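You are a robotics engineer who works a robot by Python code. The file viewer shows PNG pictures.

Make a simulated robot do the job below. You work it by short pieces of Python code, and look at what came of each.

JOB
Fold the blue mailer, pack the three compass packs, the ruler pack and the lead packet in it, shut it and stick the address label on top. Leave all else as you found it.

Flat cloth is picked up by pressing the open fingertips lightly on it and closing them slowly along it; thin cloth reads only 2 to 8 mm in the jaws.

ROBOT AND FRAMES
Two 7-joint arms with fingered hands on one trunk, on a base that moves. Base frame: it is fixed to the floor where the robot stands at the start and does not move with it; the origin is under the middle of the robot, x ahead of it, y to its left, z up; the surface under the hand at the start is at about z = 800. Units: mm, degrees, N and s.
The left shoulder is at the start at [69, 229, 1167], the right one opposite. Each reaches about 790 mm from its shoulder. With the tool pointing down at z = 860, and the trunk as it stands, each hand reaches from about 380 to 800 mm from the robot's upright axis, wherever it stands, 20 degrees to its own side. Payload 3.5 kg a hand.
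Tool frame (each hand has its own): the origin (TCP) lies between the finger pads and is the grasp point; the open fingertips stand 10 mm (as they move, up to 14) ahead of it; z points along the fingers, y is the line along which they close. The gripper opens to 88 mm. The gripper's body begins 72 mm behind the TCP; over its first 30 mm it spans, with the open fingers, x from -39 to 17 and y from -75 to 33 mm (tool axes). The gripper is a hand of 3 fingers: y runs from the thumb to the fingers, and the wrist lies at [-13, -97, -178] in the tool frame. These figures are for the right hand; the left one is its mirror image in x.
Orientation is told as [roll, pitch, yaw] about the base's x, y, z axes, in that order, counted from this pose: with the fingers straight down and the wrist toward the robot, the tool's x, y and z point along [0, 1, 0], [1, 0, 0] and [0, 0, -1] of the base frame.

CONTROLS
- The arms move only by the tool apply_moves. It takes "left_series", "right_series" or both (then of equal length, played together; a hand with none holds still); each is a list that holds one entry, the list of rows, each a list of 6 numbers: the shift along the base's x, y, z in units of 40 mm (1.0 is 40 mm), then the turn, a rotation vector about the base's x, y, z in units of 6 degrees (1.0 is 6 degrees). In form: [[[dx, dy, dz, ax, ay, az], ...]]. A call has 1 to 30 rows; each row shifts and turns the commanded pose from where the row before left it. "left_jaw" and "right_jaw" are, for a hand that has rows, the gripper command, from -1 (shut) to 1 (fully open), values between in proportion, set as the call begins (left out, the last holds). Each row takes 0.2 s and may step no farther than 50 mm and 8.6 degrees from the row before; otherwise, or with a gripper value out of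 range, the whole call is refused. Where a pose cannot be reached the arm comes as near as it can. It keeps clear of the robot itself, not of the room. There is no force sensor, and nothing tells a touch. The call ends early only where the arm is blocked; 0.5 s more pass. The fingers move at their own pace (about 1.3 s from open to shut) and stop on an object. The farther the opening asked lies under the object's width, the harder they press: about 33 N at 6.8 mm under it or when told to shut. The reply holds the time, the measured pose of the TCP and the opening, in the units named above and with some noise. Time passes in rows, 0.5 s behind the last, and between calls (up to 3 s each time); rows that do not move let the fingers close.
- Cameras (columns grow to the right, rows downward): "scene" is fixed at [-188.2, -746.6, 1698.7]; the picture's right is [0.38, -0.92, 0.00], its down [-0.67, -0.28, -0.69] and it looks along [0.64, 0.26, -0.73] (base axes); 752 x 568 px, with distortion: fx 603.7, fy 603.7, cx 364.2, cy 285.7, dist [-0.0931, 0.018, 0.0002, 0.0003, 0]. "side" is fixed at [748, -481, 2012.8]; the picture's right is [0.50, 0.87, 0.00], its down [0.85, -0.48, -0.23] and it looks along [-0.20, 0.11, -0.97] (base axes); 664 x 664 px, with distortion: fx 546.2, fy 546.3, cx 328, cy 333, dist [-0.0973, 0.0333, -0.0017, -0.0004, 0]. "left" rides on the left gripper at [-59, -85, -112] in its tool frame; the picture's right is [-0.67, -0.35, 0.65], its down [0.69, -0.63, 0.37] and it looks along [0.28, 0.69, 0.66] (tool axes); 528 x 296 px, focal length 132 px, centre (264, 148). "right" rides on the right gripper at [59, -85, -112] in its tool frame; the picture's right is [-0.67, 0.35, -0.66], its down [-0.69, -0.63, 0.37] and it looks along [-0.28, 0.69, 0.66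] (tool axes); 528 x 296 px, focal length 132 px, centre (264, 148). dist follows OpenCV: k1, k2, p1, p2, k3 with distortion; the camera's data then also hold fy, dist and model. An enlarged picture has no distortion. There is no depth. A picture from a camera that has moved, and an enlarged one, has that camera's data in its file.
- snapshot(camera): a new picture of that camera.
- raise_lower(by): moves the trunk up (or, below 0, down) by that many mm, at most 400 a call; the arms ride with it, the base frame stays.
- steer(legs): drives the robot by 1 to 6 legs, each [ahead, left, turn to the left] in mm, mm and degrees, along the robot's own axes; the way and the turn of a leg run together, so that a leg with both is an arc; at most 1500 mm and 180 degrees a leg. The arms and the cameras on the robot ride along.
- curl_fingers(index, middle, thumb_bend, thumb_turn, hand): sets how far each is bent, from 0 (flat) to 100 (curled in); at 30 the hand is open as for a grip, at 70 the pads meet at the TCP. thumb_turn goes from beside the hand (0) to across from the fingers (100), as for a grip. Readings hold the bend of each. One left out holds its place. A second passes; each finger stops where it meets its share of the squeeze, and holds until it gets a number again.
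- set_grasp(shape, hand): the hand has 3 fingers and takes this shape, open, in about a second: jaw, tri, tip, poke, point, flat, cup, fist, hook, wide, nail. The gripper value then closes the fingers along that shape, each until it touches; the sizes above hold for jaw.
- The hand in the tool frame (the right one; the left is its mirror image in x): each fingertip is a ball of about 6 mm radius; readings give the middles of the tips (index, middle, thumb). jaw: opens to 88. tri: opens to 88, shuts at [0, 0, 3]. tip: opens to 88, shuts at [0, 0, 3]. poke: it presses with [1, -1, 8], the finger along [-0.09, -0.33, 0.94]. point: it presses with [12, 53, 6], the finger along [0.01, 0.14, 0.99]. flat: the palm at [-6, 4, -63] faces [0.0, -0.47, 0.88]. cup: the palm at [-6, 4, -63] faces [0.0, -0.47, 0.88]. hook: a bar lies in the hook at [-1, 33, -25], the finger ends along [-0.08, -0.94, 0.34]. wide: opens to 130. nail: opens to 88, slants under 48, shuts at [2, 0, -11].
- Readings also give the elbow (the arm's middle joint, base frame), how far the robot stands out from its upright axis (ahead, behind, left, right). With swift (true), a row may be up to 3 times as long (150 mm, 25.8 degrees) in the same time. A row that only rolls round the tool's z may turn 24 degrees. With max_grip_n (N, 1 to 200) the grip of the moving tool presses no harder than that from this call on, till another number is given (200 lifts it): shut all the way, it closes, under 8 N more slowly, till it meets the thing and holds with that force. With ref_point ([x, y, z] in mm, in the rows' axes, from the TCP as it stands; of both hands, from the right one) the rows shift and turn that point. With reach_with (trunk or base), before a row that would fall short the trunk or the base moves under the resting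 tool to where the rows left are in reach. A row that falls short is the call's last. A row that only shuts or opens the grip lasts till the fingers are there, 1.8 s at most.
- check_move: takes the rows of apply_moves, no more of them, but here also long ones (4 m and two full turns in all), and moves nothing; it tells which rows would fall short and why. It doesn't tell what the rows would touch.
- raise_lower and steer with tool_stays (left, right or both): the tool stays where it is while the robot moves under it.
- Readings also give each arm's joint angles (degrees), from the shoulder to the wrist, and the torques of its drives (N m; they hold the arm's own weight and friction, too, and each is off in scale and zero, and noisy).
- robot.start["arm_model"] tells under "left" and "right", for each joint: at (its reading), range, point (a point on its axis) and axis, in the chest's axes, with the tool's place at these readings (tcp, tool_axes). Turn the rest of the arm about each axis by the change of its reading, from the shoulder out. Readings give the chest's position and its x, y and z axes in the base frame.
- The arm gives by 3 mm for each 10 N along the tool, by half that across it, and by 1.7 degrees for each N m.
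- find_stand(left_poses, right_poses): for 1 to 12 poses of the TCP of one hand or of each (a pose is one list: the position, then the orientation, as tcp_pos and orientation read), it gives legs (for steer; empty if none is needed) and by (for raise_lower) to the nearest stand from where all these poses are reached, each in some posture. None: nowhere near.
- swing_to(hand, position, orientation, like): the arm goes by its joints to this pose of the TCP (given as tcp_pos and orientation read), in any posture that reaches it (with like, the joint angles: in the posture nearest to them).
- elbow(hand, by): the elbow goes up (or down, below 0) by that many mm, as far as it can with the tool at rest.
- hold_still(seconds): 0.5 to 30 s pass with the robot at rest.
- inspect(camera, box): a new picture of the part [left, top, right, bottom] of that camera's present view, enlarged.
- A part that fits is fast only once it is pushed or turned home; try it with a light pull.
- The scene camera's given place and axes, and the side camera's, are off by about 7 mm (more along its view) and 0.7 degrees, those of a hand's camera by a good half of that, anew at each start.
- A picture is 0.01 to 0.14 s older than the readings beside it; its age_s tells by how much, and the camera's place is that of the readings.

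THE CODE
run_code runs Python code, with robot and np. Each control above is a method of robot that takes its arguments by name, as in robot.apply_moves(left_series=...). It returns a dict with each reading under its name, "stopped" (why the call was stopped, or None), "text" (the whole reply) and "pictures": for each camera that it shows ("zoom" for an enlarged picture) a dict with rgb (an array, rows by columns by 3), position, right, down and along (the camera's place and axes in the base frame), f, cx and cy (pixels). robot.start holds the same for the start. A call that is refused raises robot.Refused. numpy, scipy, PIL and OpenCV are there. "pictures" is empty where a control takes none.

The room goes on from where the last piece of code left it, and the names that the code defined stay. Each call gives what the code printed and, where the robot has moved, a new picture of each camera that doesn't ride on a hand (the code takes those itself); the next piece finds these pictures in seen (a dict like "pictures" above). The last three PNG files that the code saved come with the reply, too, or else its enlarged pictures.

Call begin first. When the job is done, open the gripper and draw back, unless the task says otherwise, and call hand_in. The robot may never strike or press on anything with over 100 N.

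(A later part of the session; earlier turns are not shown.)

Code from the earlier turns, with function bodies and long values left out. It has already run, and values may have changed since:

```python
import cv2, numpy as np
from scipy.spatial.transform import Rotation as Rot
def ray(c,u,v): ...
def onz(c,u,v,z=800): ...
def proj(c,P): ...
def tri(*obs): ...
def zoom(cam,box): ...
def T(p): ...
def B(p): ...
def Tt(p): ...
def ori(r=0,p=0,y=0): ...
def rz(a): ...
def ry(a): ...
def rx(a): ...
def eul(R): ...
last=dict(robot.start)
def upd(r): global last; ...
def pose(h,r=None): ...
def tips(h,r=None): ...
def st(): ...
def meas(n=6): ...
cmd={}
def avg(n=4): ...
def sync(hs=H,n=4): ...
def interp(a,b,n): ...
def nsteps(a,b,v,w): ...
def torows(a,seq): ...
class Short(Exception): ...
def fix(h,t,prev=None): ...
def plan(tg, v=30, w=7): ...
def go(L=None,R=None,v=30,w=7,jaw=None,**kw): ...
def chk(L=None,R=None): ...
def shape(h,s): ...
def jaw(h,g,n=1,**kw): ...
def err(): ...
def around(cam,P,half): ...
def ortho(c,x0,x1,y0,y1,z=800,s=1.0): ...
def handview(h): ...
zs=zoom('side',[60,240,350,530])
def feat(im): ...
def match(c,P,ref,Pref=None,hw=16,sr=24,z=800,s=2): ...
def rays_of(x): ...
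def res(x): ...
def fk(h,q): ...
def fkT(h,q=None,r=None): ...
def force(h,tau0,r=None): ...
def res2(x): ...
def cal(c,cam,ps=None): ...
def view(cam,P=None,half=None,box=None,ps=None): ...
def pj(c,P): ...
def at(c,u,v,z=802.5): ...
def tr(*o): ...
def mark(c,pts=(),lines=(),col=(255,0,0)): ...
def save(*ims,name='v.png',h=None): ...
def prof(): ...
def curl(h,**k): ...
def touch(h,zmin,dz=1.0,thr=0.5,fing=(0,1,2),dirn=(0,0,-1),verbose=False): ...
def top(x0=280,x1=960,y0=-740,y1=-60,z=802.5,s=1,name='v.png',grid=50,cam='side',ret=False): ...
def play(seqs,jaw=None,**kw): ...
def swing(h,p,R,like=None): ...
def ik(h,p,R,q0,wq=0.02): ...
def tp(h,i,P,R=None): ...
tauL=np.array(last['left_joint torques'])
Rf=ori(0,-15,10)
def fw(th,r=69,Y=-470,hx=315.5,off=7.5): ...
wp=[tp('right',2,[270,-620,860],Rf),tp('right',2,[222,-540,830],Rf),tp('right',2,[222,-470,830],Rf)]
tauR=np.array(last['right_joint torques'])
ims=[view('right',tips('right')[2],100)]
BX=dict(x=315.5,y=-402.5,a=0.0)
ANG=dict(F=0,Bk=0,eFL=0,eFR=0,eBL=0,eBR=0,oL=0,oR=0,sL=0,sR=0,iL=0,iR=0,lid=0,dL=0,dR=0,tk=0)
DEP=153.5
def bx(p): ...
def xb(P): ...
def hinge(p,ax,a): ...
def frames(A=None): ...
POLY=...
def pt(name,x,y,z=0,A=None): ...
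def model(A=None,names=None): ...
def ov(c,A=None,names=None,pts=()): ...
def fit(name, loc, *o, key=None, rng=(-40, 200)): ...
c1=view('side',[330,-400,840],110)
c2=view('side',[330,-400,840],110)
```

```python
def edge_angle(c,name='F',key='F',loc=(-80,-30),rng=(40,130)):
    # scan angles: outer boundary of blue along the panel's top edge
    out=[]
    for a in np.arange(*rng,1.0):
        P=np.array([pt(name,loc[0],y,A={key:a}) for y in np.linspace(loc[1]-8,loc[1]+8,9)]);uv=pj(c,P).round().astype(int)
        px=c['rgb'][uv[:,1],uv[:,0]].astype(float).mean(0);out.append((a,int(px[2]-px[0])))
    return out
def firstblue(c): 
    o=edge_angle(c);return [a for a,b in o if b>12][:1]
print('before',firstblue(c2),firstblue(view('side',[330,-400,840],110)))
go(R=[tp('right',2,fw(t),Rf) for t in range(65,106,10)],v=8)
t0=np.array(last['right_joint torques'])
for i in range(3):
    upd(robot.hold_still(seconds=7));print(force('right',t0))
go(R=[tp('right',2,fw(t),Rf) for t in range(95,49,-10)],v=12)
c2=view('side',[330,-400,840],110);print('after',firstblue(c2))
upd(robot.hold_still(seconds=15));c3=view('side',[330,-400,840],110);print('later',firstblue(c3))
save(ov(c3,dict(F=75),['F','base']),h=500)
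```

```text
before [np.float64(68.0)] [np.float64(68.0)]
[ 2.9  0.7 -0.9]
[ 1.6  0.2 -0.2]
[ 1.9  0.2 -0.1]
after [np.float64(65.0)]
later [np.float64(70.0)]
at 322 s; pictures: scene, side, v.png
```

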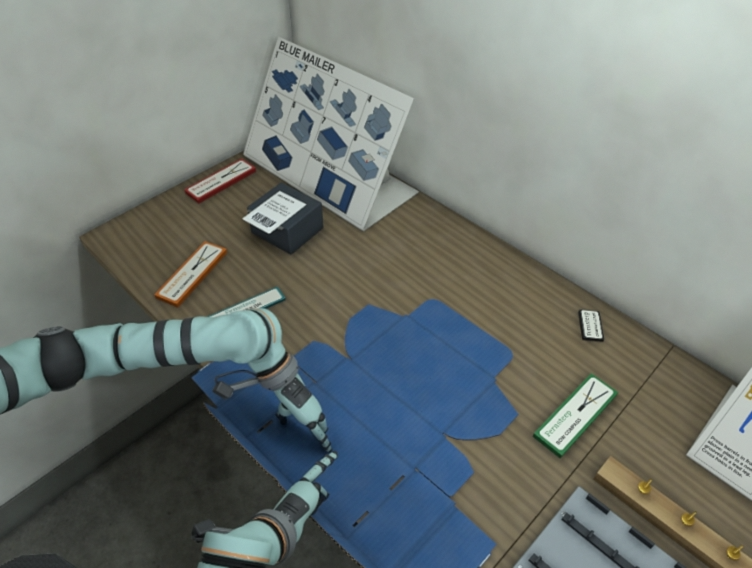

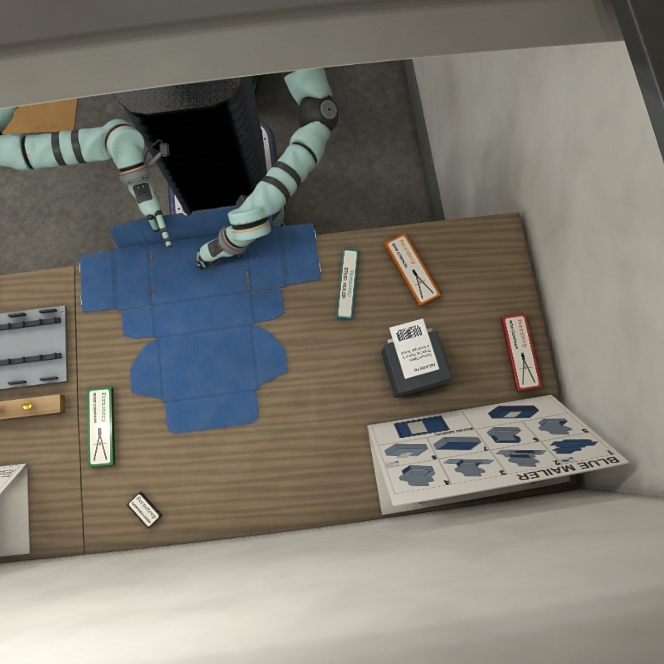

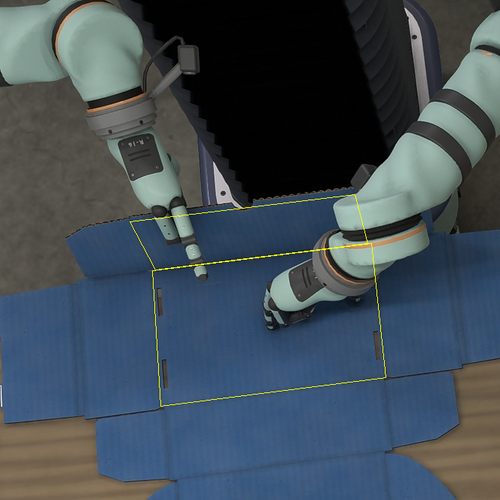

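```python
ANG['F']=69
go(R=[tp('right',2,[245,-470,855],Rf),tp('right',2,[245,-560,900],Rf),([400,-680,960],ori(20,0,20))],L=[cmd['left'][0]+[0,0,30],cmd['left'][0]+[0,0,70],[420,-300,940]],v=25)
shape('right','flat');upd(robot.hold_still(seconds=1));print(last['right_fingertips'],last['right_bend'])
shape('left','point')
upd(robot.steer(legs=[[110,-20,0]]));upd(robot.raise_lower(by=-40));sync(n=1);st()
print(last['left_fingertips'])
def paddle(psi,slope,yaw):
    # right hand: fingers toward +Y (yaw>0: toward +X), sloping down, thumb side at angle psi from +X over up
    Mt=np.array([[1,0,0],[0,.88,.47],[0,-.47,.88]]).T;Mt/=np.linalg.norm(Mt,axis=0)
    p=np.radians(psi);xw=np.array([np.cos(p),0,np.sin(p)]);a=np.array([0,1.,0]);W=np.array([xw,a,np.cross(xw,a)]).T
    return rz(-yaw)@rx(-slope)@W@Mt.T
def ikrep(h,t,q0):
    q,e=ik(h,t[0],t[1],q0);pts=fkT(h,q)[2];print(h,'e%.1f'%e,q.round(),'elb',pts[3].round(),'wr',pts[6].round(),'eul',eul(t[1]).round());return q
q=last['right_joint angles']
for P,a in [([600,-600,825],(60,25,20)),([600,-545,815],(60,25,20)),([550,-540,900],(70,20,15)),([530,-500,850],(70,25,10)),([476,-500,870],(95,20,5)),([437,-500,862],(120,20,0))]:
    q=ikrep('right',tp('right',0,P,paddle(*a)),q)
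q=last['left_joint angles']
for P,a in [([326,-400,808],(0,0,-90)),([326,-400,808],(0,0,-80)),([430,-470,808],(0,0,-25)),([400,-480,808],(0,0,-15))]:
    q=ikrep('left',tp('left',0,P,ori(*a)),q)
```

```text
[[10.2, 81.3, -21.4], [-8.6, 89.0, -15.8], [34.0, 47.4, -39.7]] [0.0, 0.0, 70.0, 0.0]
left [ 527.8 -320.8  900.6] [  0.2   0.1 -79.9] w 0.0 point J [72.7, 42.4, -40.1, 78.7, 116.9, -90.8, -11.2] elb [ 293.1  -58.8 1013.7]
right [ 508.9 -699.5  919.1] [20.2  0.1 20.1] w 0.0 flat J [61.1, 79.3, -45.6, 95.8, 116.0, -59.3, 28.2] elb [ 177.2 -921.7 1083.3]
robot [ -60.  -421.4] -0.2 trunk [-176.0, 279.0] t 334.1
[[-11.2, 49.9, 0.9], [8.2, -5.5, -47.5], [-15.1, 25.9, -22.8]]
right e2.6 [  70.   32.  -21.   12.  164. -125.   61.] elb [ 297. -744.  986.] wr [ 550. -773.  871.] eul [104.  36.  40.]
right e0.0 [  64.   30.  -22.   27.  158. -112.   60.] elb [ 282. -742.  954.] wr [ 553. -718.  859.] eul [104.  36.  40.]
right e0.0 [  55.   39.  -20.   58.  162. -110.   66.] elb [ 246. -798.  940.] wr [ 524. -720.  932.] eul [98. 27. 45.]
right e0.0 [  55.   35.  -24.   57.  157. -111.   65.] elb [ 250. -777.  929.] wr [ 520. -679.  897.] eul [95. 31. 49.]
right e0.0 [  50.   36.  -20.   69.  155. -119.   50.] elb [ 233. -792.  918.] wr [ 493. -679.  913.] eul [76. 15. 56.]
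right e0.0 [  47.   35.  -17.   77.  147. -126.   34.] elb [ 222. -791.  906.] wr [ 475. -672.  920.] eul [55.  5. 66.]
left e0.0 [ 49.  47. -43. 119. 100. -82.  -1.] elb [215.  -5. 934.] wr [ 350. -286.  943.] eul [  0.   0. -90.]
left e0.0 [ 46.  48. -42. 124.  90. -81.  12.] elb [201.   2. 926.] wr [ 330. -284.  943.] eul [  0.   0. -80.]
left e0.0 [  46.   16.  -43.  115.   53. -115.   77.] elb [ 213. -148.  856.] wr [ 337. -400.  943.] eul [  0.   0. -25.]
left e0.0 [  41.    6.  -45.  117.   47. -130.   91.] elb [ 179. -192.  832.] wr [ 296. -428.  943.] eul [  0.   0. -15.]
at 334 s; pictures: scene, side
```

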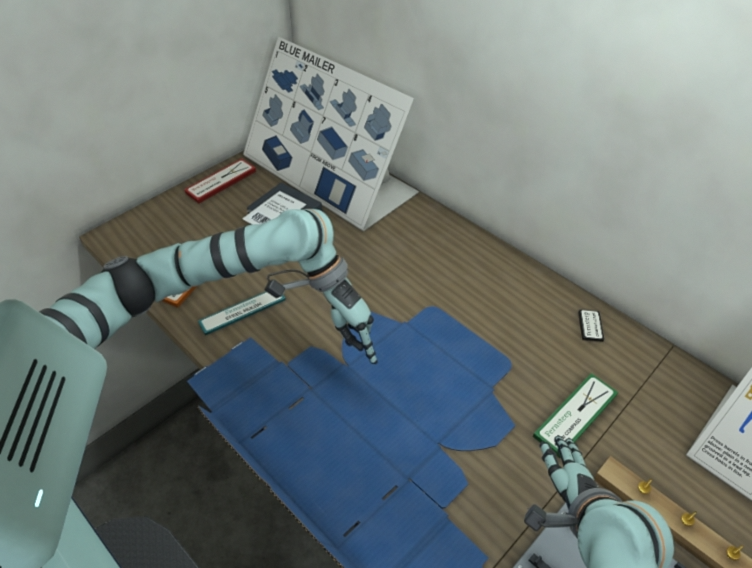

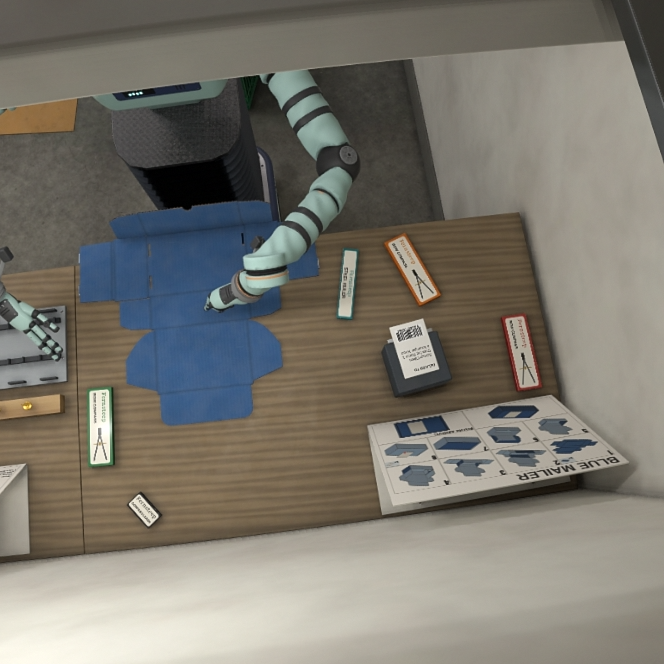

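```python
go(L=[([430,-230,960],ori(0,0,-80))])
c=top(220,800,-740,-60,s=1.2)
def locate(c,locs,z=802.5,show=True):
    # match flat reference features (from the start picture) in picture c; fit BX
    ref=cal(zs,'side');A=[];Bq=[]
    for l in locs:
        Pref=np.array([465.2+l[0]+0.002*l[1],-402.0+l[1]-0.002*l[0],802.5]);P=bx([*l,1])
        m=match(c,P,ref,Pref,hw=18,sr=26,z=z)
        if show: print(l,None if m is None else (round(float(m[0]),2),m[1]))
        if m and m[0]>.85: A.append(l);Bq.append(m[1][:2])
    return setbx(A,Bq)
def setbx(A,Bq):
    A=np.array(A,float);Bq=np.array(Bq,float)[:,:2];a0=A-A.mean(0);b0=Bq-Bq.mean(0)
    an=np.degrees(np.arctan2((a0[:,0]*b0[:,1]-a0[:,1]*b0[:,0]).sum(),(a0*b0).sum()));R=rz(an)[:2,:2];t=Bq.mean(0)-R@A.mean(0)
    BX.update(x=float(t[0]),y=float(t[1]),a=float(an));print({k:round(v,1) for k,v in BX.items()},'res',np.linalg.norm(A@R.T+t-Bq,axis=1))
BX['x']-=20
locate(c,[(DEP+198,178),(DEP+198,-178),(DEP+298,97),(DEP+298,-97),(DEP+62,-188),(DEP-5,-283),(DEP+82,-118)])
save(ov(c))
```

```text
(351.5, 178) (1.0, array([ 652.1, -230.1,  802.5]))
(351.5, -178) (1.0, array([ 648. , -586.1,  802.5]))
(451.5, 97) (1.0, array([ 751.2, -312.3,  802.5]))
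(451.5, -97) (1.0, array([ 748.8, -506.3,  802.5]))
(215.5, -188) (1.0, array([ 511.9, -594.3,  802.5]))
(148.5, -283) (0.97, array([ 443.3, -688.7,  802.5]))
(235.5, -118) (1.0, array([ 532.3, -525.3,  802.5]))
{'x': 298.5, 'y': -404.0, 'a': -0.7} res [0.1 0.2 0.1 0.1 0.2 0.3 0.6]
at 336 s; pictures: scene, side, v.png
```

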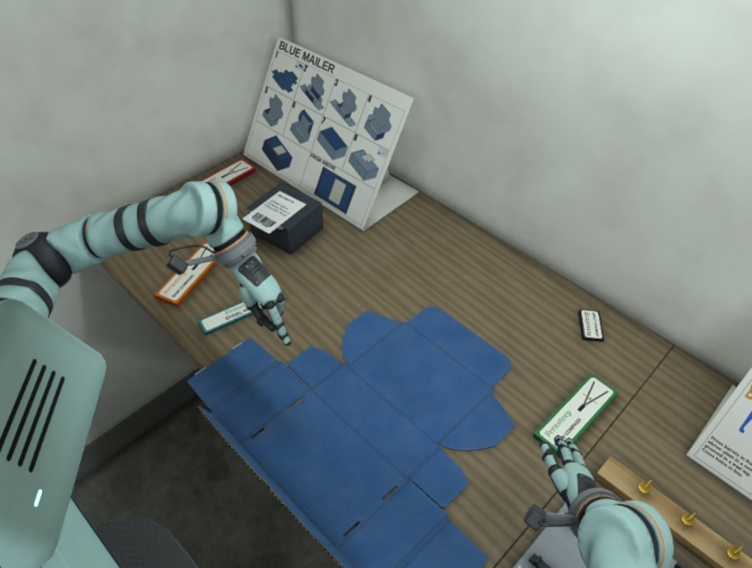

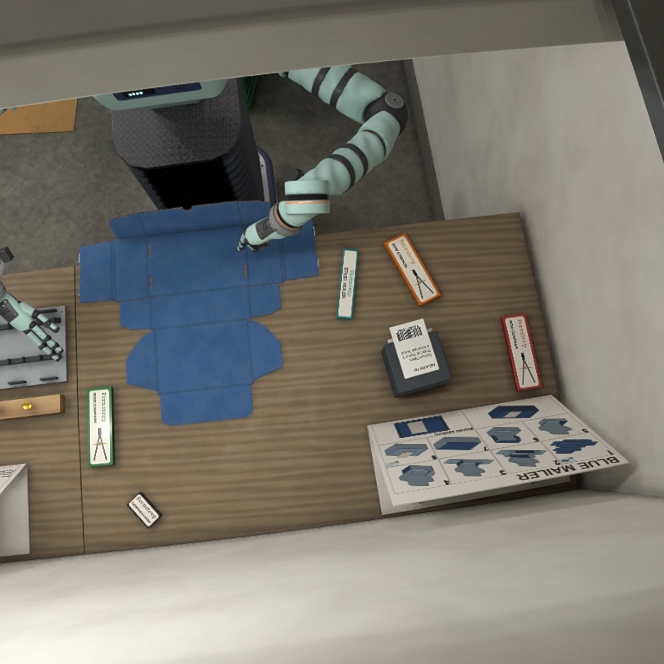

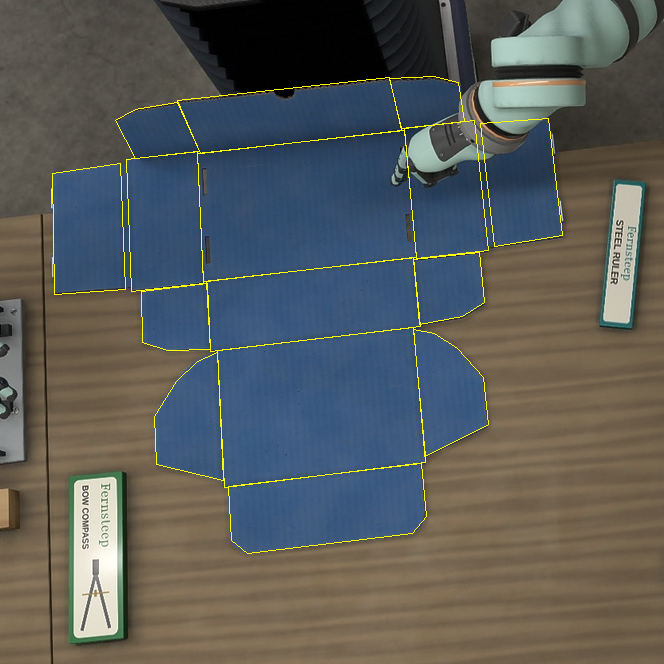

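```python
def armpts(h,q=None):
    p,R,pts,_=fkT(h,q)
    if q is None: p,R=pose(h)
    s=1 if h=='right' else -1
    wr=p+R@[-13*s,-97,-178];out=[('cam',p+R@[62*s,-88,-116],20),('flange',p+R@[-9*s,-52,-118],39),('wrist',wr,48)]
    out+=[('fore',pts[3]+(wr-pts[3])*k,44) for k in np.linspace(0,.8,6)]
    return out
def polydist(P,poly):
    o=poly[0];e1=poly[1]-o;e1/=np.linalg.norm(e1);n=np.cross(e1,poly[2]-o);n/=np.linalg.norm(n);e2=np.cross(n,e1)
    q=np.array([[(a-o)@e1,(a-o)@e2] for a in poly[:-1]],np.float32)
    d=cv2.pointPolygonTest(q,(float((P-o)@e1),float((P-o)@e2)),True);return np.hypot(max(0,-d),(P-o)@n)
def clear(h,q=None,A=None,lim=25):
    M=dict(zip(POLY,model(A)));o=[]
    for n,P,r in armpts(h,q):
        for k,poly in M.items():
            d=polydist(P,poly)-r
            if d<lim:o.append((round(d),n,k))
        d=np.hypot(max(0,349-P[0]),max(0,P[2]-800))-r
        if d<lim:o.append((round(d),n,'table'))
        d=np.linalg.norm(np.maximum(0,np.maximum([440,-1000,800]-P,P-[630,-722,845])))-r
        if d<lim:o.append((round(d),n,'rack'))
    print(h,'clear',sorted(o)[:5])
Ls=ori(0,0,-85)
go(L=[tp('left',0,[330,-402,920],Ls)]);sync(['left'],1);clear('left');st()
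go(L=[tp('left',0,[313,-402,850],Ls),tp('left',0,[313,-402,815],Ls)],v=12);clear('left');sync(['left'],2)
go(L=[tp('left',0,[312.5,-402,805],Ls)],v=1.5);print(tips('left')[0])
go(L=[tp('left',0,[311.5,-402,798],Ls)],v=1);print(tips('left')[0],last['left_fingertips'][0])
a=view('side',[560,-480,830],140);b=view('scene',[560,-480,830],150);save(a,b,h=560)
```

```text
left clear []
left [ 338.6 -353.3  923. ] [  0.    0.2 -84.9] w 0.0 point J [65.8, 55.9, -42.2, 126.1, 112.1, -84.0, 17.0] elb [ 253.2    8.7 1020.2]
right [ 509.9 -698.6  919.3] [20.2  0.  20. ] w 0.0 flat J [61.2, 79.2, -45.7, 95.6, 116.1, -59.4, 28.2] elb [ 175.5 -919.1 1085.4]
robot [ -60.  -421.4] -0.2 trunk [-176.0, 279.0] t 337.8
left clear []
[ 311.3 -407.   807.9]
[ 309.8 -398.8  792.6] [-12.0, 51.4, 1.4]
at 346 s; pictures: scene, side, v.png
```

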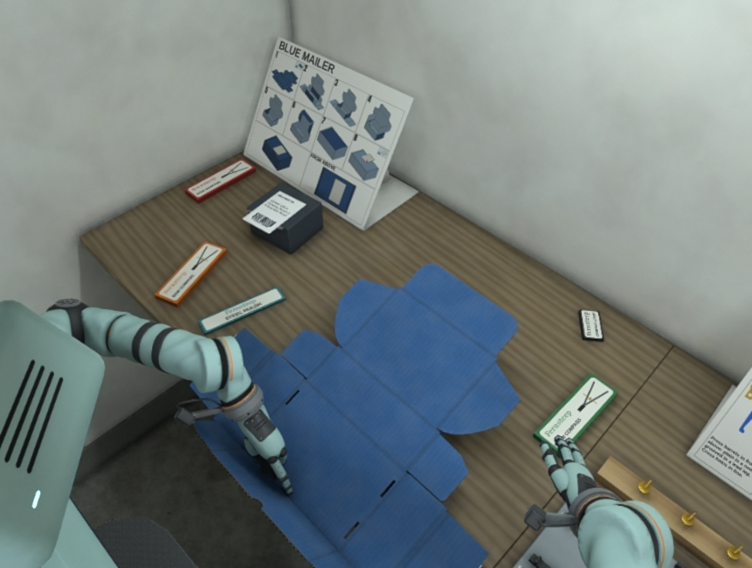

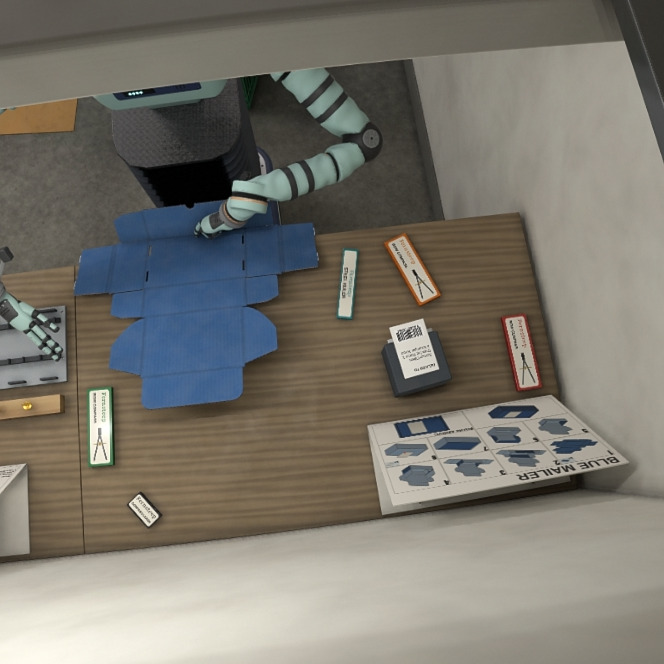

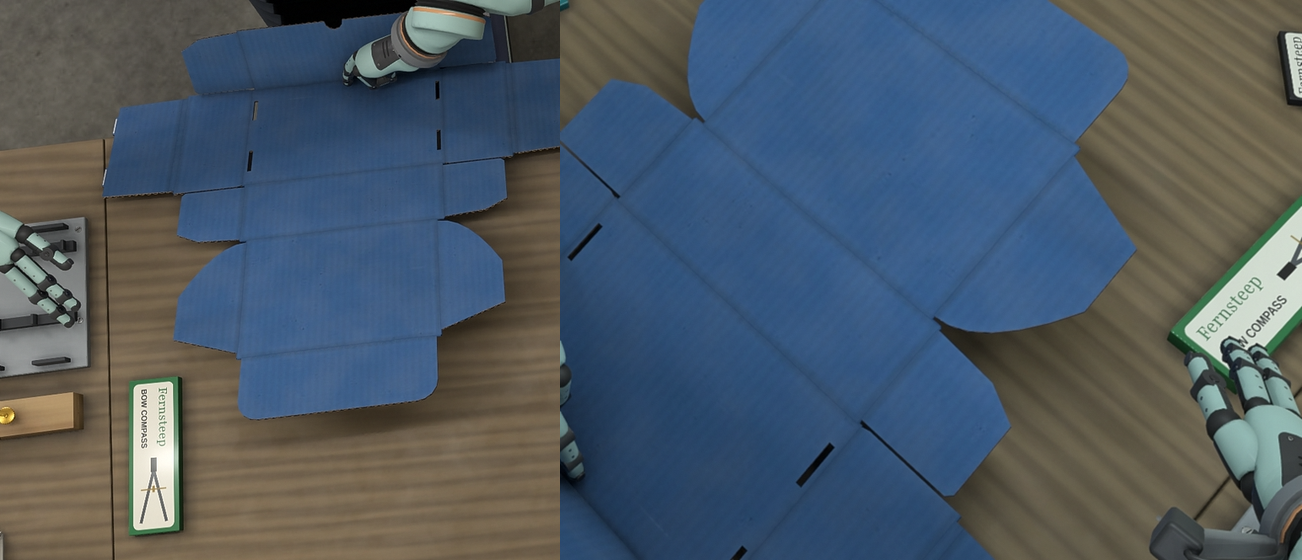

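```python
k1=664/560;k2=567/560
print('dust',tr((a,175*k1,340*k1),(b,576*k2,251*k2)))
print('ear',tr((a,179*k1,234*k1),(b,450*k2,427*k2)))
print('lidroot',tr((a,245*k1,241*k1),(b,376*k2,319*k2)))
print('baseBR',tr((a,244*k1,187*k1),(b,303*k2,423*k2)))
r1=view('right',[540,-760,810],130)
save(r1,view('side',[560,-780,820],70),h=450);st()
```

```text
dust (array([ 629.1, -586.3,  901.9]), [0.1, 0.1])
ear (array([ 498.5, -593.7,  859.3]), [0.8, 0.8])
lidroot (array([ 519.1, -516.9,  867.8]), [0.5, 0.5])
baseBR (array([ 445. , -523.1,  839.7]), [0.4, 0.4])
left [ 317.2 -346.5  793.7] [ -0.4  -0.2 -84.9] w 0.0 point J [46.2, 50.8, -46.7, 124.6, 91.5, -75.8, 5.3] elb [198.   12.4 936.5]
right [ 510.1 -698.5  919.7] [20.2  0.  20.1] w 0.0 flat J [61.2, 79.0, -45.7, 95.4, 116.1, -59.5, 28.1] elb [ 179.7 -918.9 1082.7]
robot [ -60.  -421.4] -0.2 trunk [-176.0, 279.0] t 346.3
at 346 s; pictures: v.png
```

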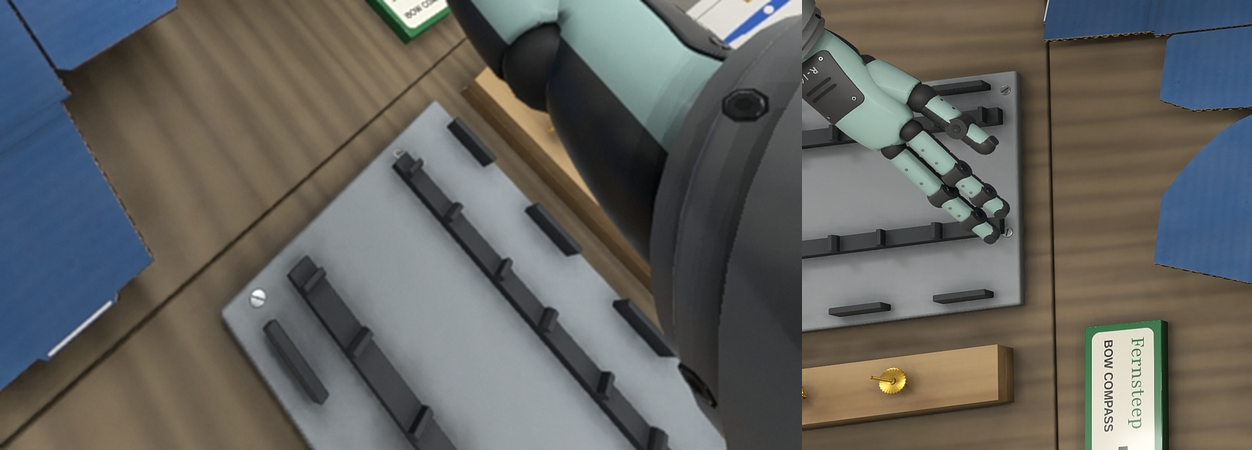

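```python
def pad_coords():
    Mt=np.array([[1,0,0],[0,.88,.47],[0,-.47,.88]]);print(last['right_bend'],((np.array(last['right_fingertips'])-[0,4,-63])@Mt.T).round().tolist())
pad_coords()
curl('right',index=15,middle=15);upd(robot.hold_still(seconds=1));pad_coords()
curl('right',thumb_bend=100);upd(robot.hold_still(seconds=1));pad_coords()
P0=paddle(50,18,10)
q=last['right_joint angles']
for P,a in [([520,-640,880],(50,18,10)),([535,-610,850],(50,18,10)),([540,-490,858],(50,18,10)),([520,-490,868],(55,18,5)),([480,-490,885],(85,15,0)),([425,-490,875],(120,15,0))]:
    q=ikrep('right',tp('right',0,P,paddle(*a)),q);clear('right',q)
chk(R=[tp('right',0,[520,-650,900],P0),tp('right',0,[535,-610,850],P0),tp('right',0,[540,-490,858],P0)])
save(view('right',tips('right')[0],120))
```

```text
[0.0, 0.0, 70.0, 0.0] [[10.0, 88.0, 0.0], [-9.0, 97.0, 2.0], [34.0, 49.0, 0.0]]
[14.0, 15.0, 73.0, 6.0] [[8.0, 82.0, 20.0], [-10.0, 87.0, 22.0], [34.0, 49.0, 1.0]]
[14.0, 15.0, 100.0, 11.0] [[8.0, 82.0, 20.0], [-10.0, 87.0, 22.0], [33.0, 37.0, -1.0]]
right e13.0 [  53.   30.   21.   41.  164. -155.  108.] elb [ 246. -771.  922.] wr [ 506. -822.  891.] eul [118.  34.  54.]
right clear [(0, 'wrist', 'rack'), (8, 'flange', 'rack'), (10, 'fore', 'rack'), (19, 'fore', 'rack')]
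right e2.6 [  66.   30.   22.   11.  153. -159.   92.] elb [ 288. -753.  976.] wr [ 525. -793.  859.] eul [118.  34.  54.]
right clear [(-32, 'wrist', 'rack'), (-22, 'flange', 'rack'), (-5, 'fore', 'rack'), (13, 'fore', 'rack'), (13, 'wrist', 'table')]
right e14.4 [  75.   20.   12.    2.  143. -138.   71.] elb [ 313. -688.  997.] wr [ 550. -672.  859.] eul [118.  34.  54.]
right clear [(-35, 'wrist', 'rack'), (-3, 'fore', 'rack'), (10, 'wrist', 'table'), (20, 'fore', 'rack'), (22, 'flange', 'table')]
right e14.9 [  76.   20.   14.    2.  145. -149.   75.] elb [ 316. -687. 1005.] wr [ 551. -670.  871.] eul [113.  32.  58.]
right clear [(-21, 'wrist', 'rack'), (10, 'fore', 'rack'), (24, 'wrist', 'table')]
right e24.3 [  80.   20.   -3.    2.  164. -164.   58.] elb [ 322. -672. 1020.] wr [ 555. -660.  893.] eul [87. 16. 61.]
right clear [(11, 'wrist', 'rack')]
right e66.5 [  81.   18.  -15.    2.  164. -164.   25.] elb [ 322. -657. 1019.] wr [ 553. -645.  887.] eul [57.  0. 66.]
right clear [(20, 'wrist', 'rack')]
right hand would fall short: row 12, 13 (row 12: joint 5 at its end (1 is at the shoulder); short by 4.0 mm and 7.0 degrees; another posture of the arm reaches the last pose; with reach_with the robot looks for a place from which the rows are in reach)
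right fingertips at the last pose, as now bent (base frame): [[314.0, -659.0, 859.0], [305.0, -651.0, 846.0], [319.0, -709.0, 880.0]]
at 350 s; pictures: scene, side, v.png
```

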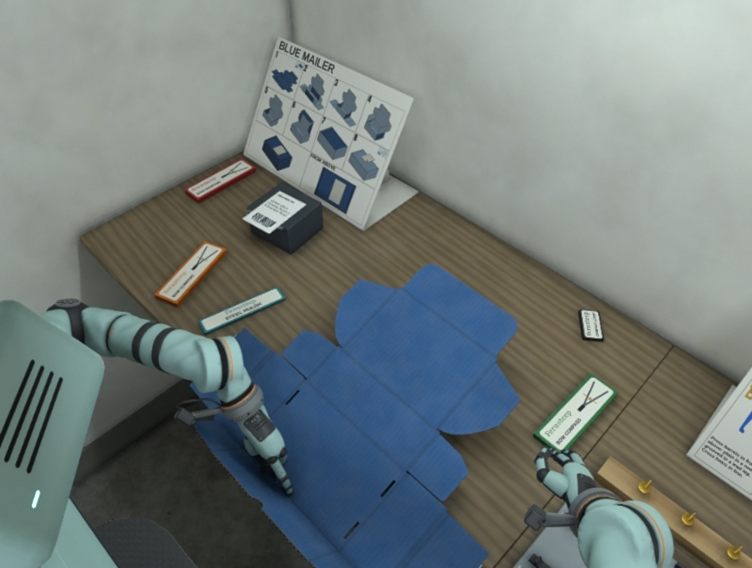

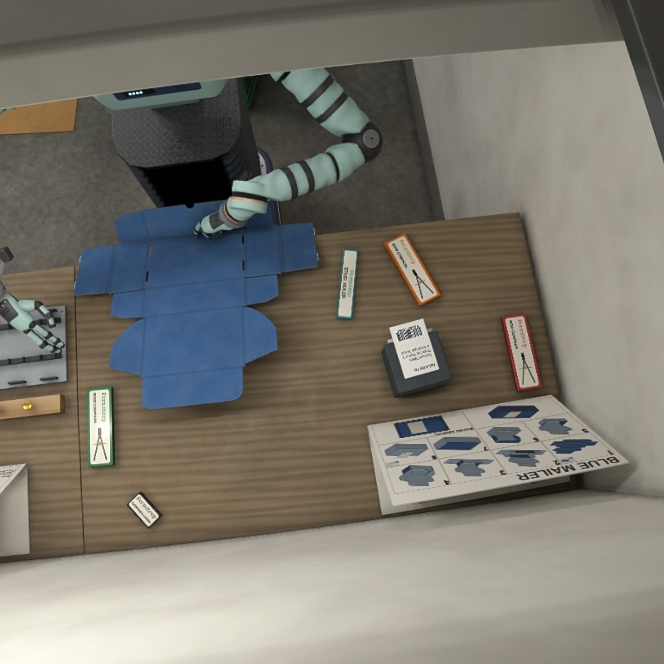

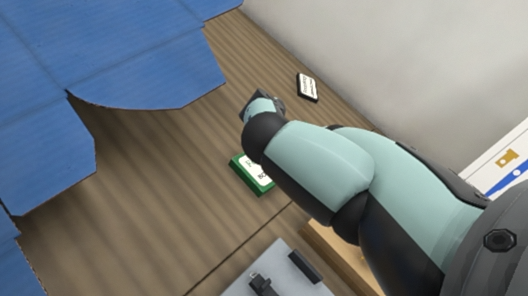

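```python
P0=paddle(105,12,35)
q=last['right_joint angles']
for P,a in [([560,-630,900],(105,12,35)),([585,-600,876],(105,12,35)),([608,-550,876],(105,12,35)),([560,-548,930],(105,15,25)),([460,-548,975],(110,15,10))]:
    q=ikrep('right',tp('right',0,P,paddle(*a)),q);clear('right',q)
chk(R=[tp('right',0,[560,-640,920],P0),tp('right',0,[575,-615,876],P0),tp('right',0,[608,-550,876],P0)])
```

```text
right e0.0 [ 51.  56. -31.  62. 163. -87.  19.] elb [ 211. -862.  975.] wr [ 505. -803.  930.] eul [71.  4. 28.]
right clear []
right e0.0 [ 55.  48. -34.  53. 160. -87.  16.] elb [ 237. -829.  965.] wr [ 530. -773.  906.] eul [71.  4. 28.]
right clear [(19, 'flange', 'rack')]
right e0.0 [ 60.  42. -36.  49. 156. -83.  15.] elb [ 261. -796.  966.] wr [ 553. -723.  906.] eul [71.  4. 28.]
right clear [(22, 'flange', 'rack')]
right e0.0 [ 62.  50. -38.  61. 162. -92.  26.] elb [ 255. -827.  994.] wr [ 537. -726.  969.] eul [70.  6. 38.]
right clear []
right e0.0 [  54.   53.  -23.   79.  164. -110.   39.] elb [ 227. -850.  980.] wr [ 484. -725. 1018.] eul [66.  4. 54.]
right clear []
every row is in reach
right fingertips at the last pose, as now bent (base frame): [[354.0, -741.0, 876.0], [357.0, -742.0, 859.0], [329.0, -771.0, 915.0]]
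at 350 s; pictures: scene, side
```

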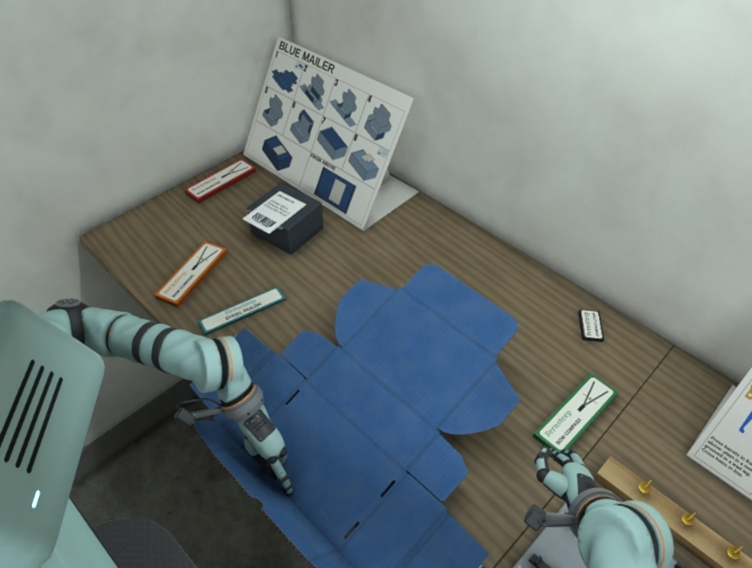

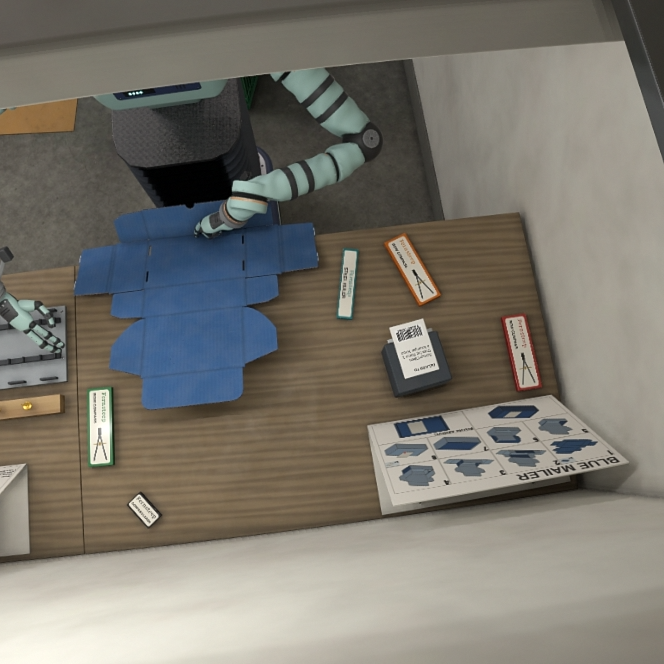

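```python
go(R=[tp('right',0,[560,-640,920],P0)],v=20,w=6);clear('right')
go(R=[tp('right',0,[590,-610,876],P0),tp('right',0,[610,-557,876],P0)],v=10);clear('right');print(tips('right'))
save(view('side',[590,-590,880],70),view('scene',[590,-590,880],80),h=450);st()
```

```text
right clear []
right clear [(21, 'flange', 'rack')]
[[ 611.6 -556.7  876. ]
 [ 614.7 -557.1  857.8]
 [ 601.1 -595.3  914.1]]
left [ 317.  -346.6  793.7] [ -0.3  -0.2 -85. ] w 0.0 point J [45.6, 50.3, -45.9, 124.7, 91.7, -76.8, 5.4] elb [201.3   9.6 933.5]
right [ 550.1 -584.7  870.4] [71.1  3.6 27.6] w 39.7 fingers J [57.0, 36.5, -18.0, 49.4, 142.1, -91.5, 23.5] elb [ 254.8 -781.9  942.7]
robot [ -60.  -421.4] -0.2 trunk [-176.0, 279.0] t 356.3
at 356 s; pictures: scene, side, v.png
```

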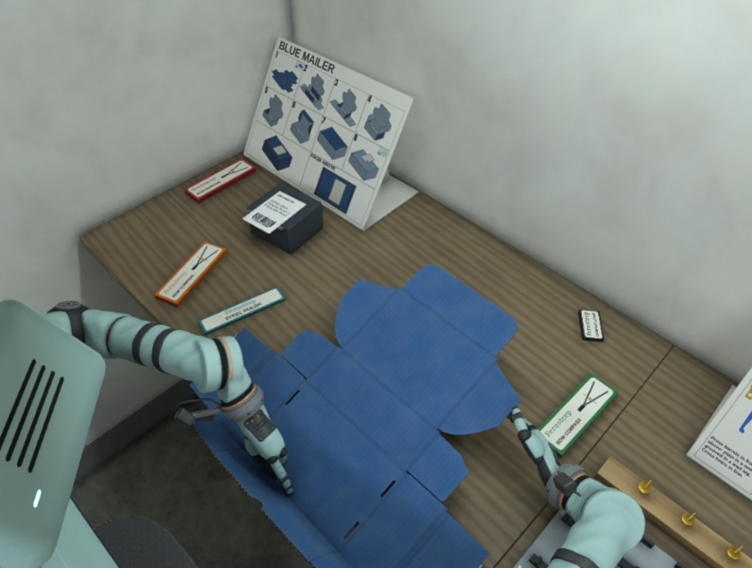

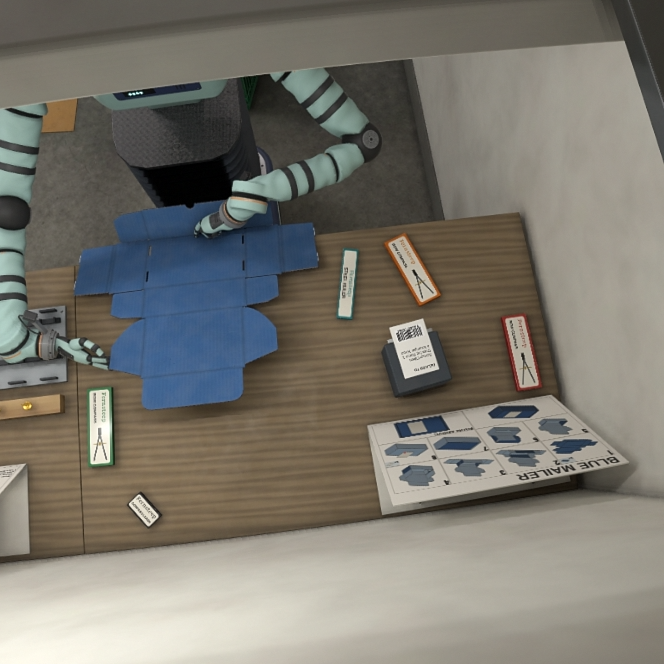

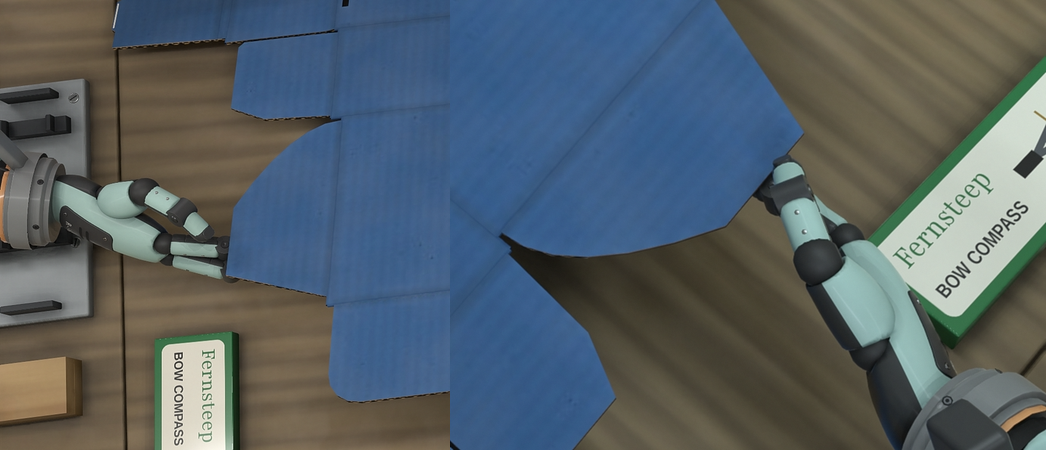

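```python
go(R=[tp('right',0,[600,-555,876],P0)],v=6)
go(L=[cmd['left'][0]+[0.5,0,8]],v=1);go(L=[cmd['left'][0]+[0,0,15]],v=4)
a=view('side',[500,-480,830],140)
Lp=ori(0,0,-30)
go(L=[tp('left',0,[345,-402,900],Ls),tp('left',0,[425,-460,900],Lp)],v=20);st();clear('left')
b=view('side',[500,-480,830],140);save(a,b,h=500)
```

```text
left [ 385.2 -422.3  899.1] [ -0.3  -0.3 -30.1] w 0.0 point J [76.7, 39.6, -58.4, 124.2, 78.8, -104.4, 96.0] elb [ 303.5  -78.7 1017.5]
right [ 539.  -583.6  870.7] [71.1  3.8 27.7] w 39.8 fingers J [54.4, 37.4, -17.8, 54.5, 141.4, -89.6, 24.8] elb [ 245.3 -791.1  935.2]
robot [ -60.  -421.4] -0.2 trunk [-176.0, 279.0] t 363.5
left clear []
at 364 s; pictures: scene, side, v.png
```

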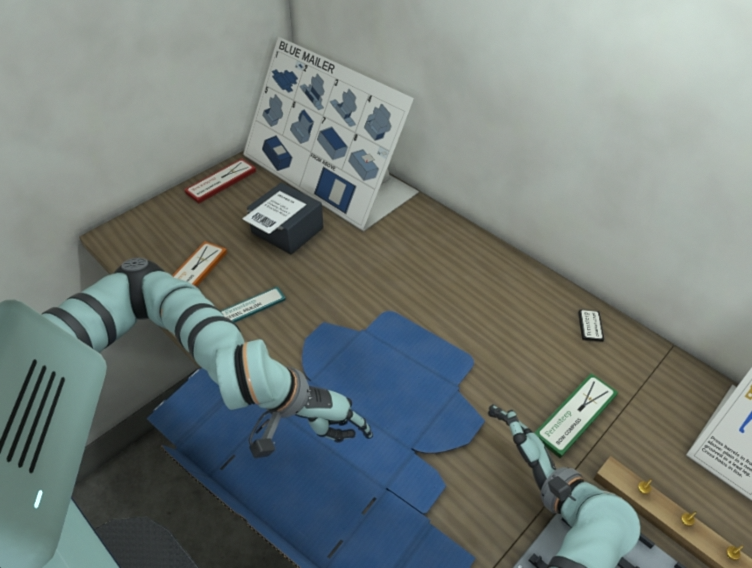

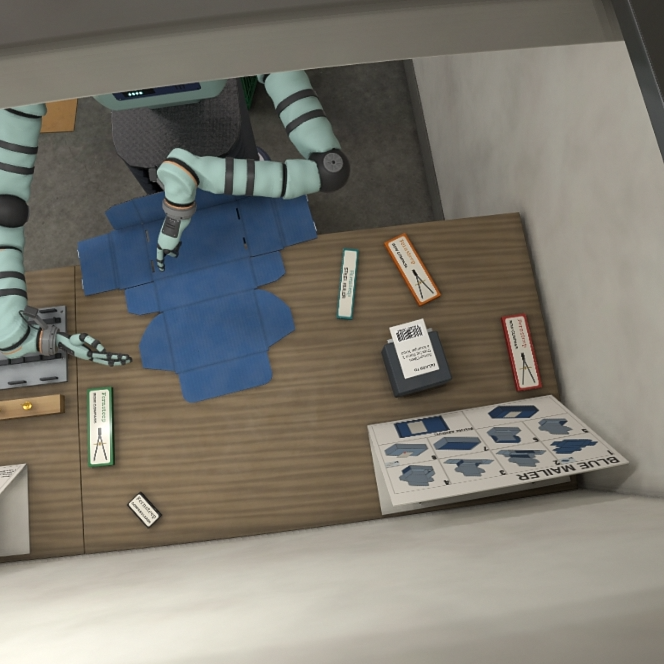

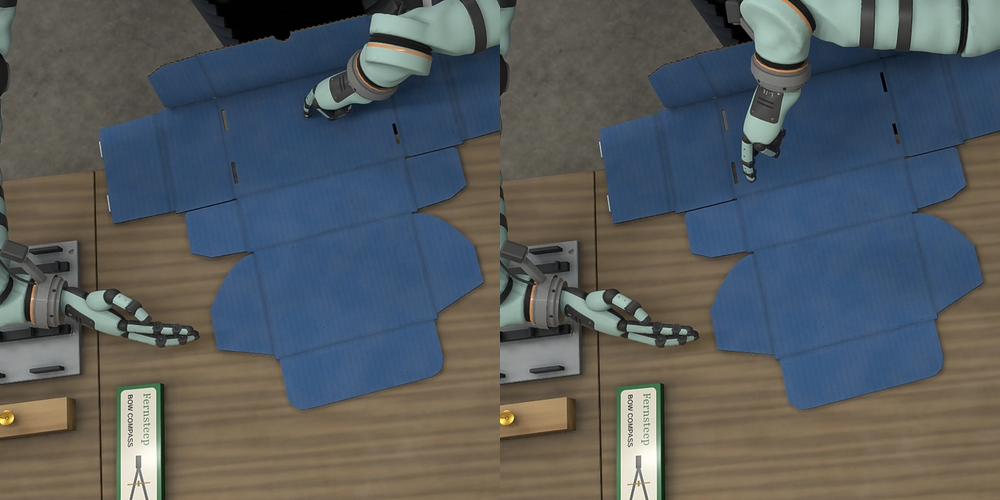

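```python
c=top(180,760,-740,-60,s=1.1)
k=1
BX.update(x=260,y=-405,a=7)
print([pt('dR',DEP+198,-178),pt('dL',DEP+198,178)])
```

```text
[array([ 630.6, -538.8,  801.5]), array([ 587.2, -185.5,  801.5])]
at 364 s; pictures: v.png
```

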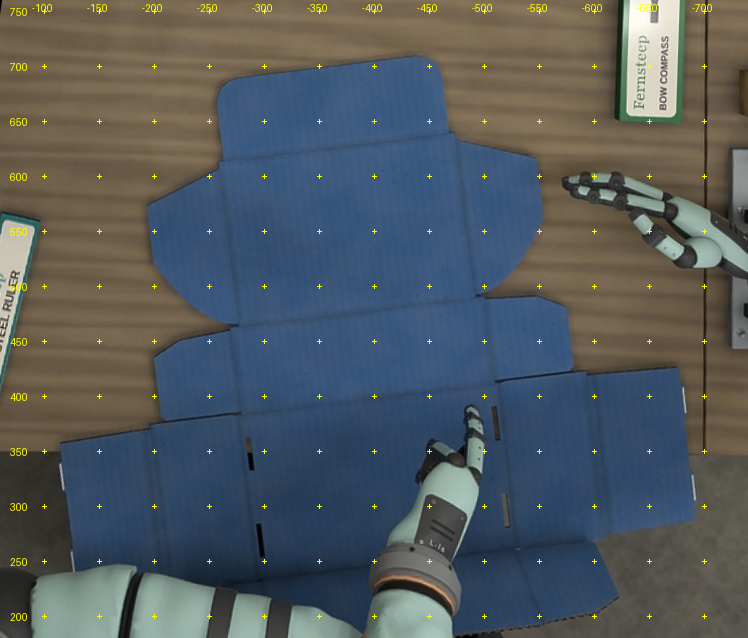

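```python
setbx([(DEP+198,178),(DEP+198,-178),(DEP-5,283),(DEP-5,-283)],[(573,-194),(617,-547),(358,-115),(427,-676)])
go(L=[cmd['left'][0]+[0,0,70]],R=[cmd['right'][0]+[-20,-50,80]],v=20)
go(L=[([380,-170,970],ori(0,0,0))],R=[([420,-660,960],ori(0,0,0))])
shape('right','point')
upd(robot.steer(legs=[[-110,20,0]]));sync(n=1);st()
eL=pt('iL',3.5,245);eR=pt('iR',3.5,-245);print(eL,eR)
chk(L=[tp('left',0,[eL[0]-20,eL[1],900]),tp('left',0,[eL[0]-20,eL[1],797])],R=[tp('right',0,[eR[0]-20,eR[1],900]),tp('right',0,[eR[0]-20,eR[1],797])])
```

```text
{'x': 245.6, 'y': -413.6, 'a': 7.0} res [0.3 0.7 0.5 0.8]
left [ 268.7 -148.7  968.9] [-0.2  0.  -0.2] w 0.0 point J [63.2, 90.3, -36.8, 139.4, 96.1, -93.9, 97.8] elb [  29.3  116.7 1130. ]
right [ 311.  -638.6  962.6] [ 0.1 -0.2 -0.1] w 0.2 point J [61.6, 78.3, -34.3, 131.0, 94.1, -102.5, 96.6] elb [  69.7 -897.9 1085.3]
robot [-174.4 -396. ] -0.1 trunk [-174.0, 280.0] t 371.0
[ 219.1 -170.1  801.5] [ 279.1 -656.4  801.5]
left hand would fall short: row 1, 2, 3, 4 (row 1: joint 4 at its end (1 is at the shoulder); short by 7.0 mm and 0.0 degrees; the last pose is in reach with the trunk moved by 50.0 mm; with reach_with the robot looks for a place from which the rows are in reach)
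right hand would fall short: row 3, 4 (row 3: joint 4 at its end (1 is at the shoulder); short by 16.0 mm and 0.0 degrees; another posture of the arm reaches the last pose; with reach_with the robot looks for a place from which the rows are in reach)
left fingertips at the last pose, as now bent (base frame): [[120.0, -234.0, 798.0], [73.0, -193.0, 846.0], [94.0, -226.0, 821.0]]
right fingertips at the last pose, as now bent (base frame): [[-10.0, -706.0, 796.0], [-72.0, -702.0, 844.0], [-34.0, -693.0, 818.0]]
at 371 s; pictures: scene, side
```

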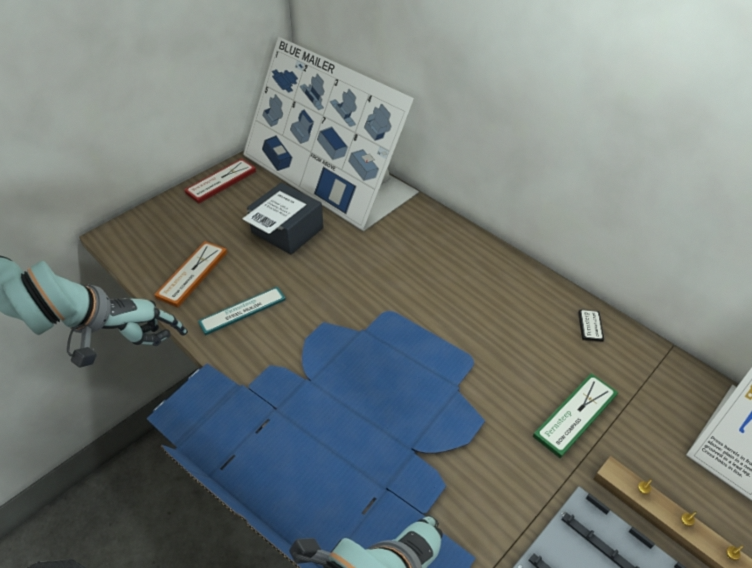

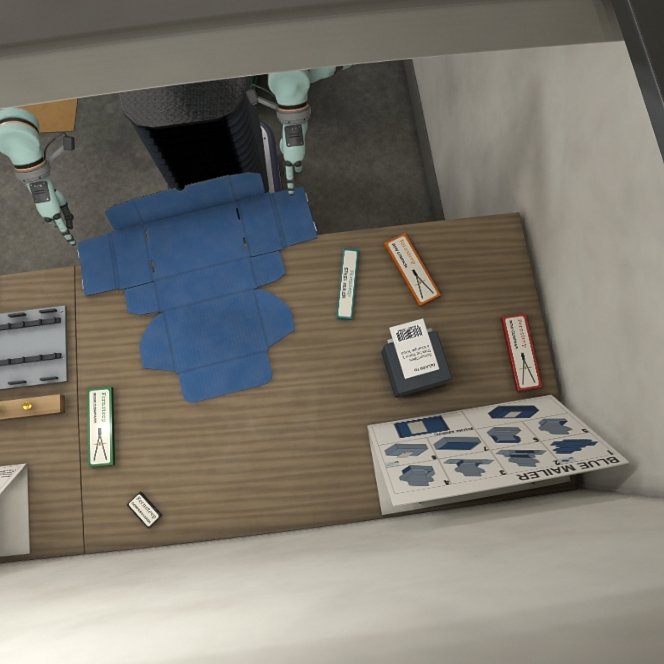

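```python
upd(robot.raise_lower(by=120));sync(n=1)
Rq=ori(0,6,0)
eL=pt('iL',3.5,255);eR=pt('iR',3.5,-255)
Lw=[tp('left',0,[330,eL[1],880],Rq),tp('left',0,[eL[0]-18,eL[1],840],Rq),tp('left',0,[eL[0]-18,eL[1],797],Rq)]
Rw=[tp('right',0,[360,eR[1],880],Rq),tp('right',0,[eR[0]-18,eR[1],840],Rq),tp('right',0,[eR[0]-18,eR[1],797],Rq)]
chk(L=Lw,R=Rw)
go(L=Lw[:2],R=Rw[:2],v=25);clear('left');clear('right');st()
go(L=Lw[2:],R=Rw[2:],v=10);print(tips('left')[0],tips('right')[0])
save(view('left',tips('left')[0],130),view('right',tips('right')[0],130))
```

```text
every row is in reach
left fingertips at the last pose, as now bent (base frame): [[123.0, -225.0, 797.0], [80.0, -187.0, 851.0], [99.0, -219.0, 823.0]]
right fingertips at the last pose, as now bent (base frame): [[-11.0, -716.0, 799.0], [-68.0, -714.0, 853.0], [-32.0, -703.0, 824.0]]
left clear []
right clear []
left [ 148.4 -150.4  845.1] [0.2 5.9 0.1] w 0.0 point J [26.3, 72.6, -62.3, 136.0, 40.4, -80.7, 104.3] elb [ -41.7  113.8 1122.4]
right [ 208.2 -676.7  848.2] [ 0.2  5.8 -0. ] w 0.2 point J [29.3, 72.8, -56.9, 125.1, 47.5, -70.9, 91.3] elb [ -32.3 -911.1 1134.9]
robot [-174.4 -396. ] -0.1 trunk [-294.0, 160.0] t 377.1
[ 197.  -160.9  795.9] [ 262.5 -667.   798.6]
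at 379 s; pictures: scene, side, v.png
```

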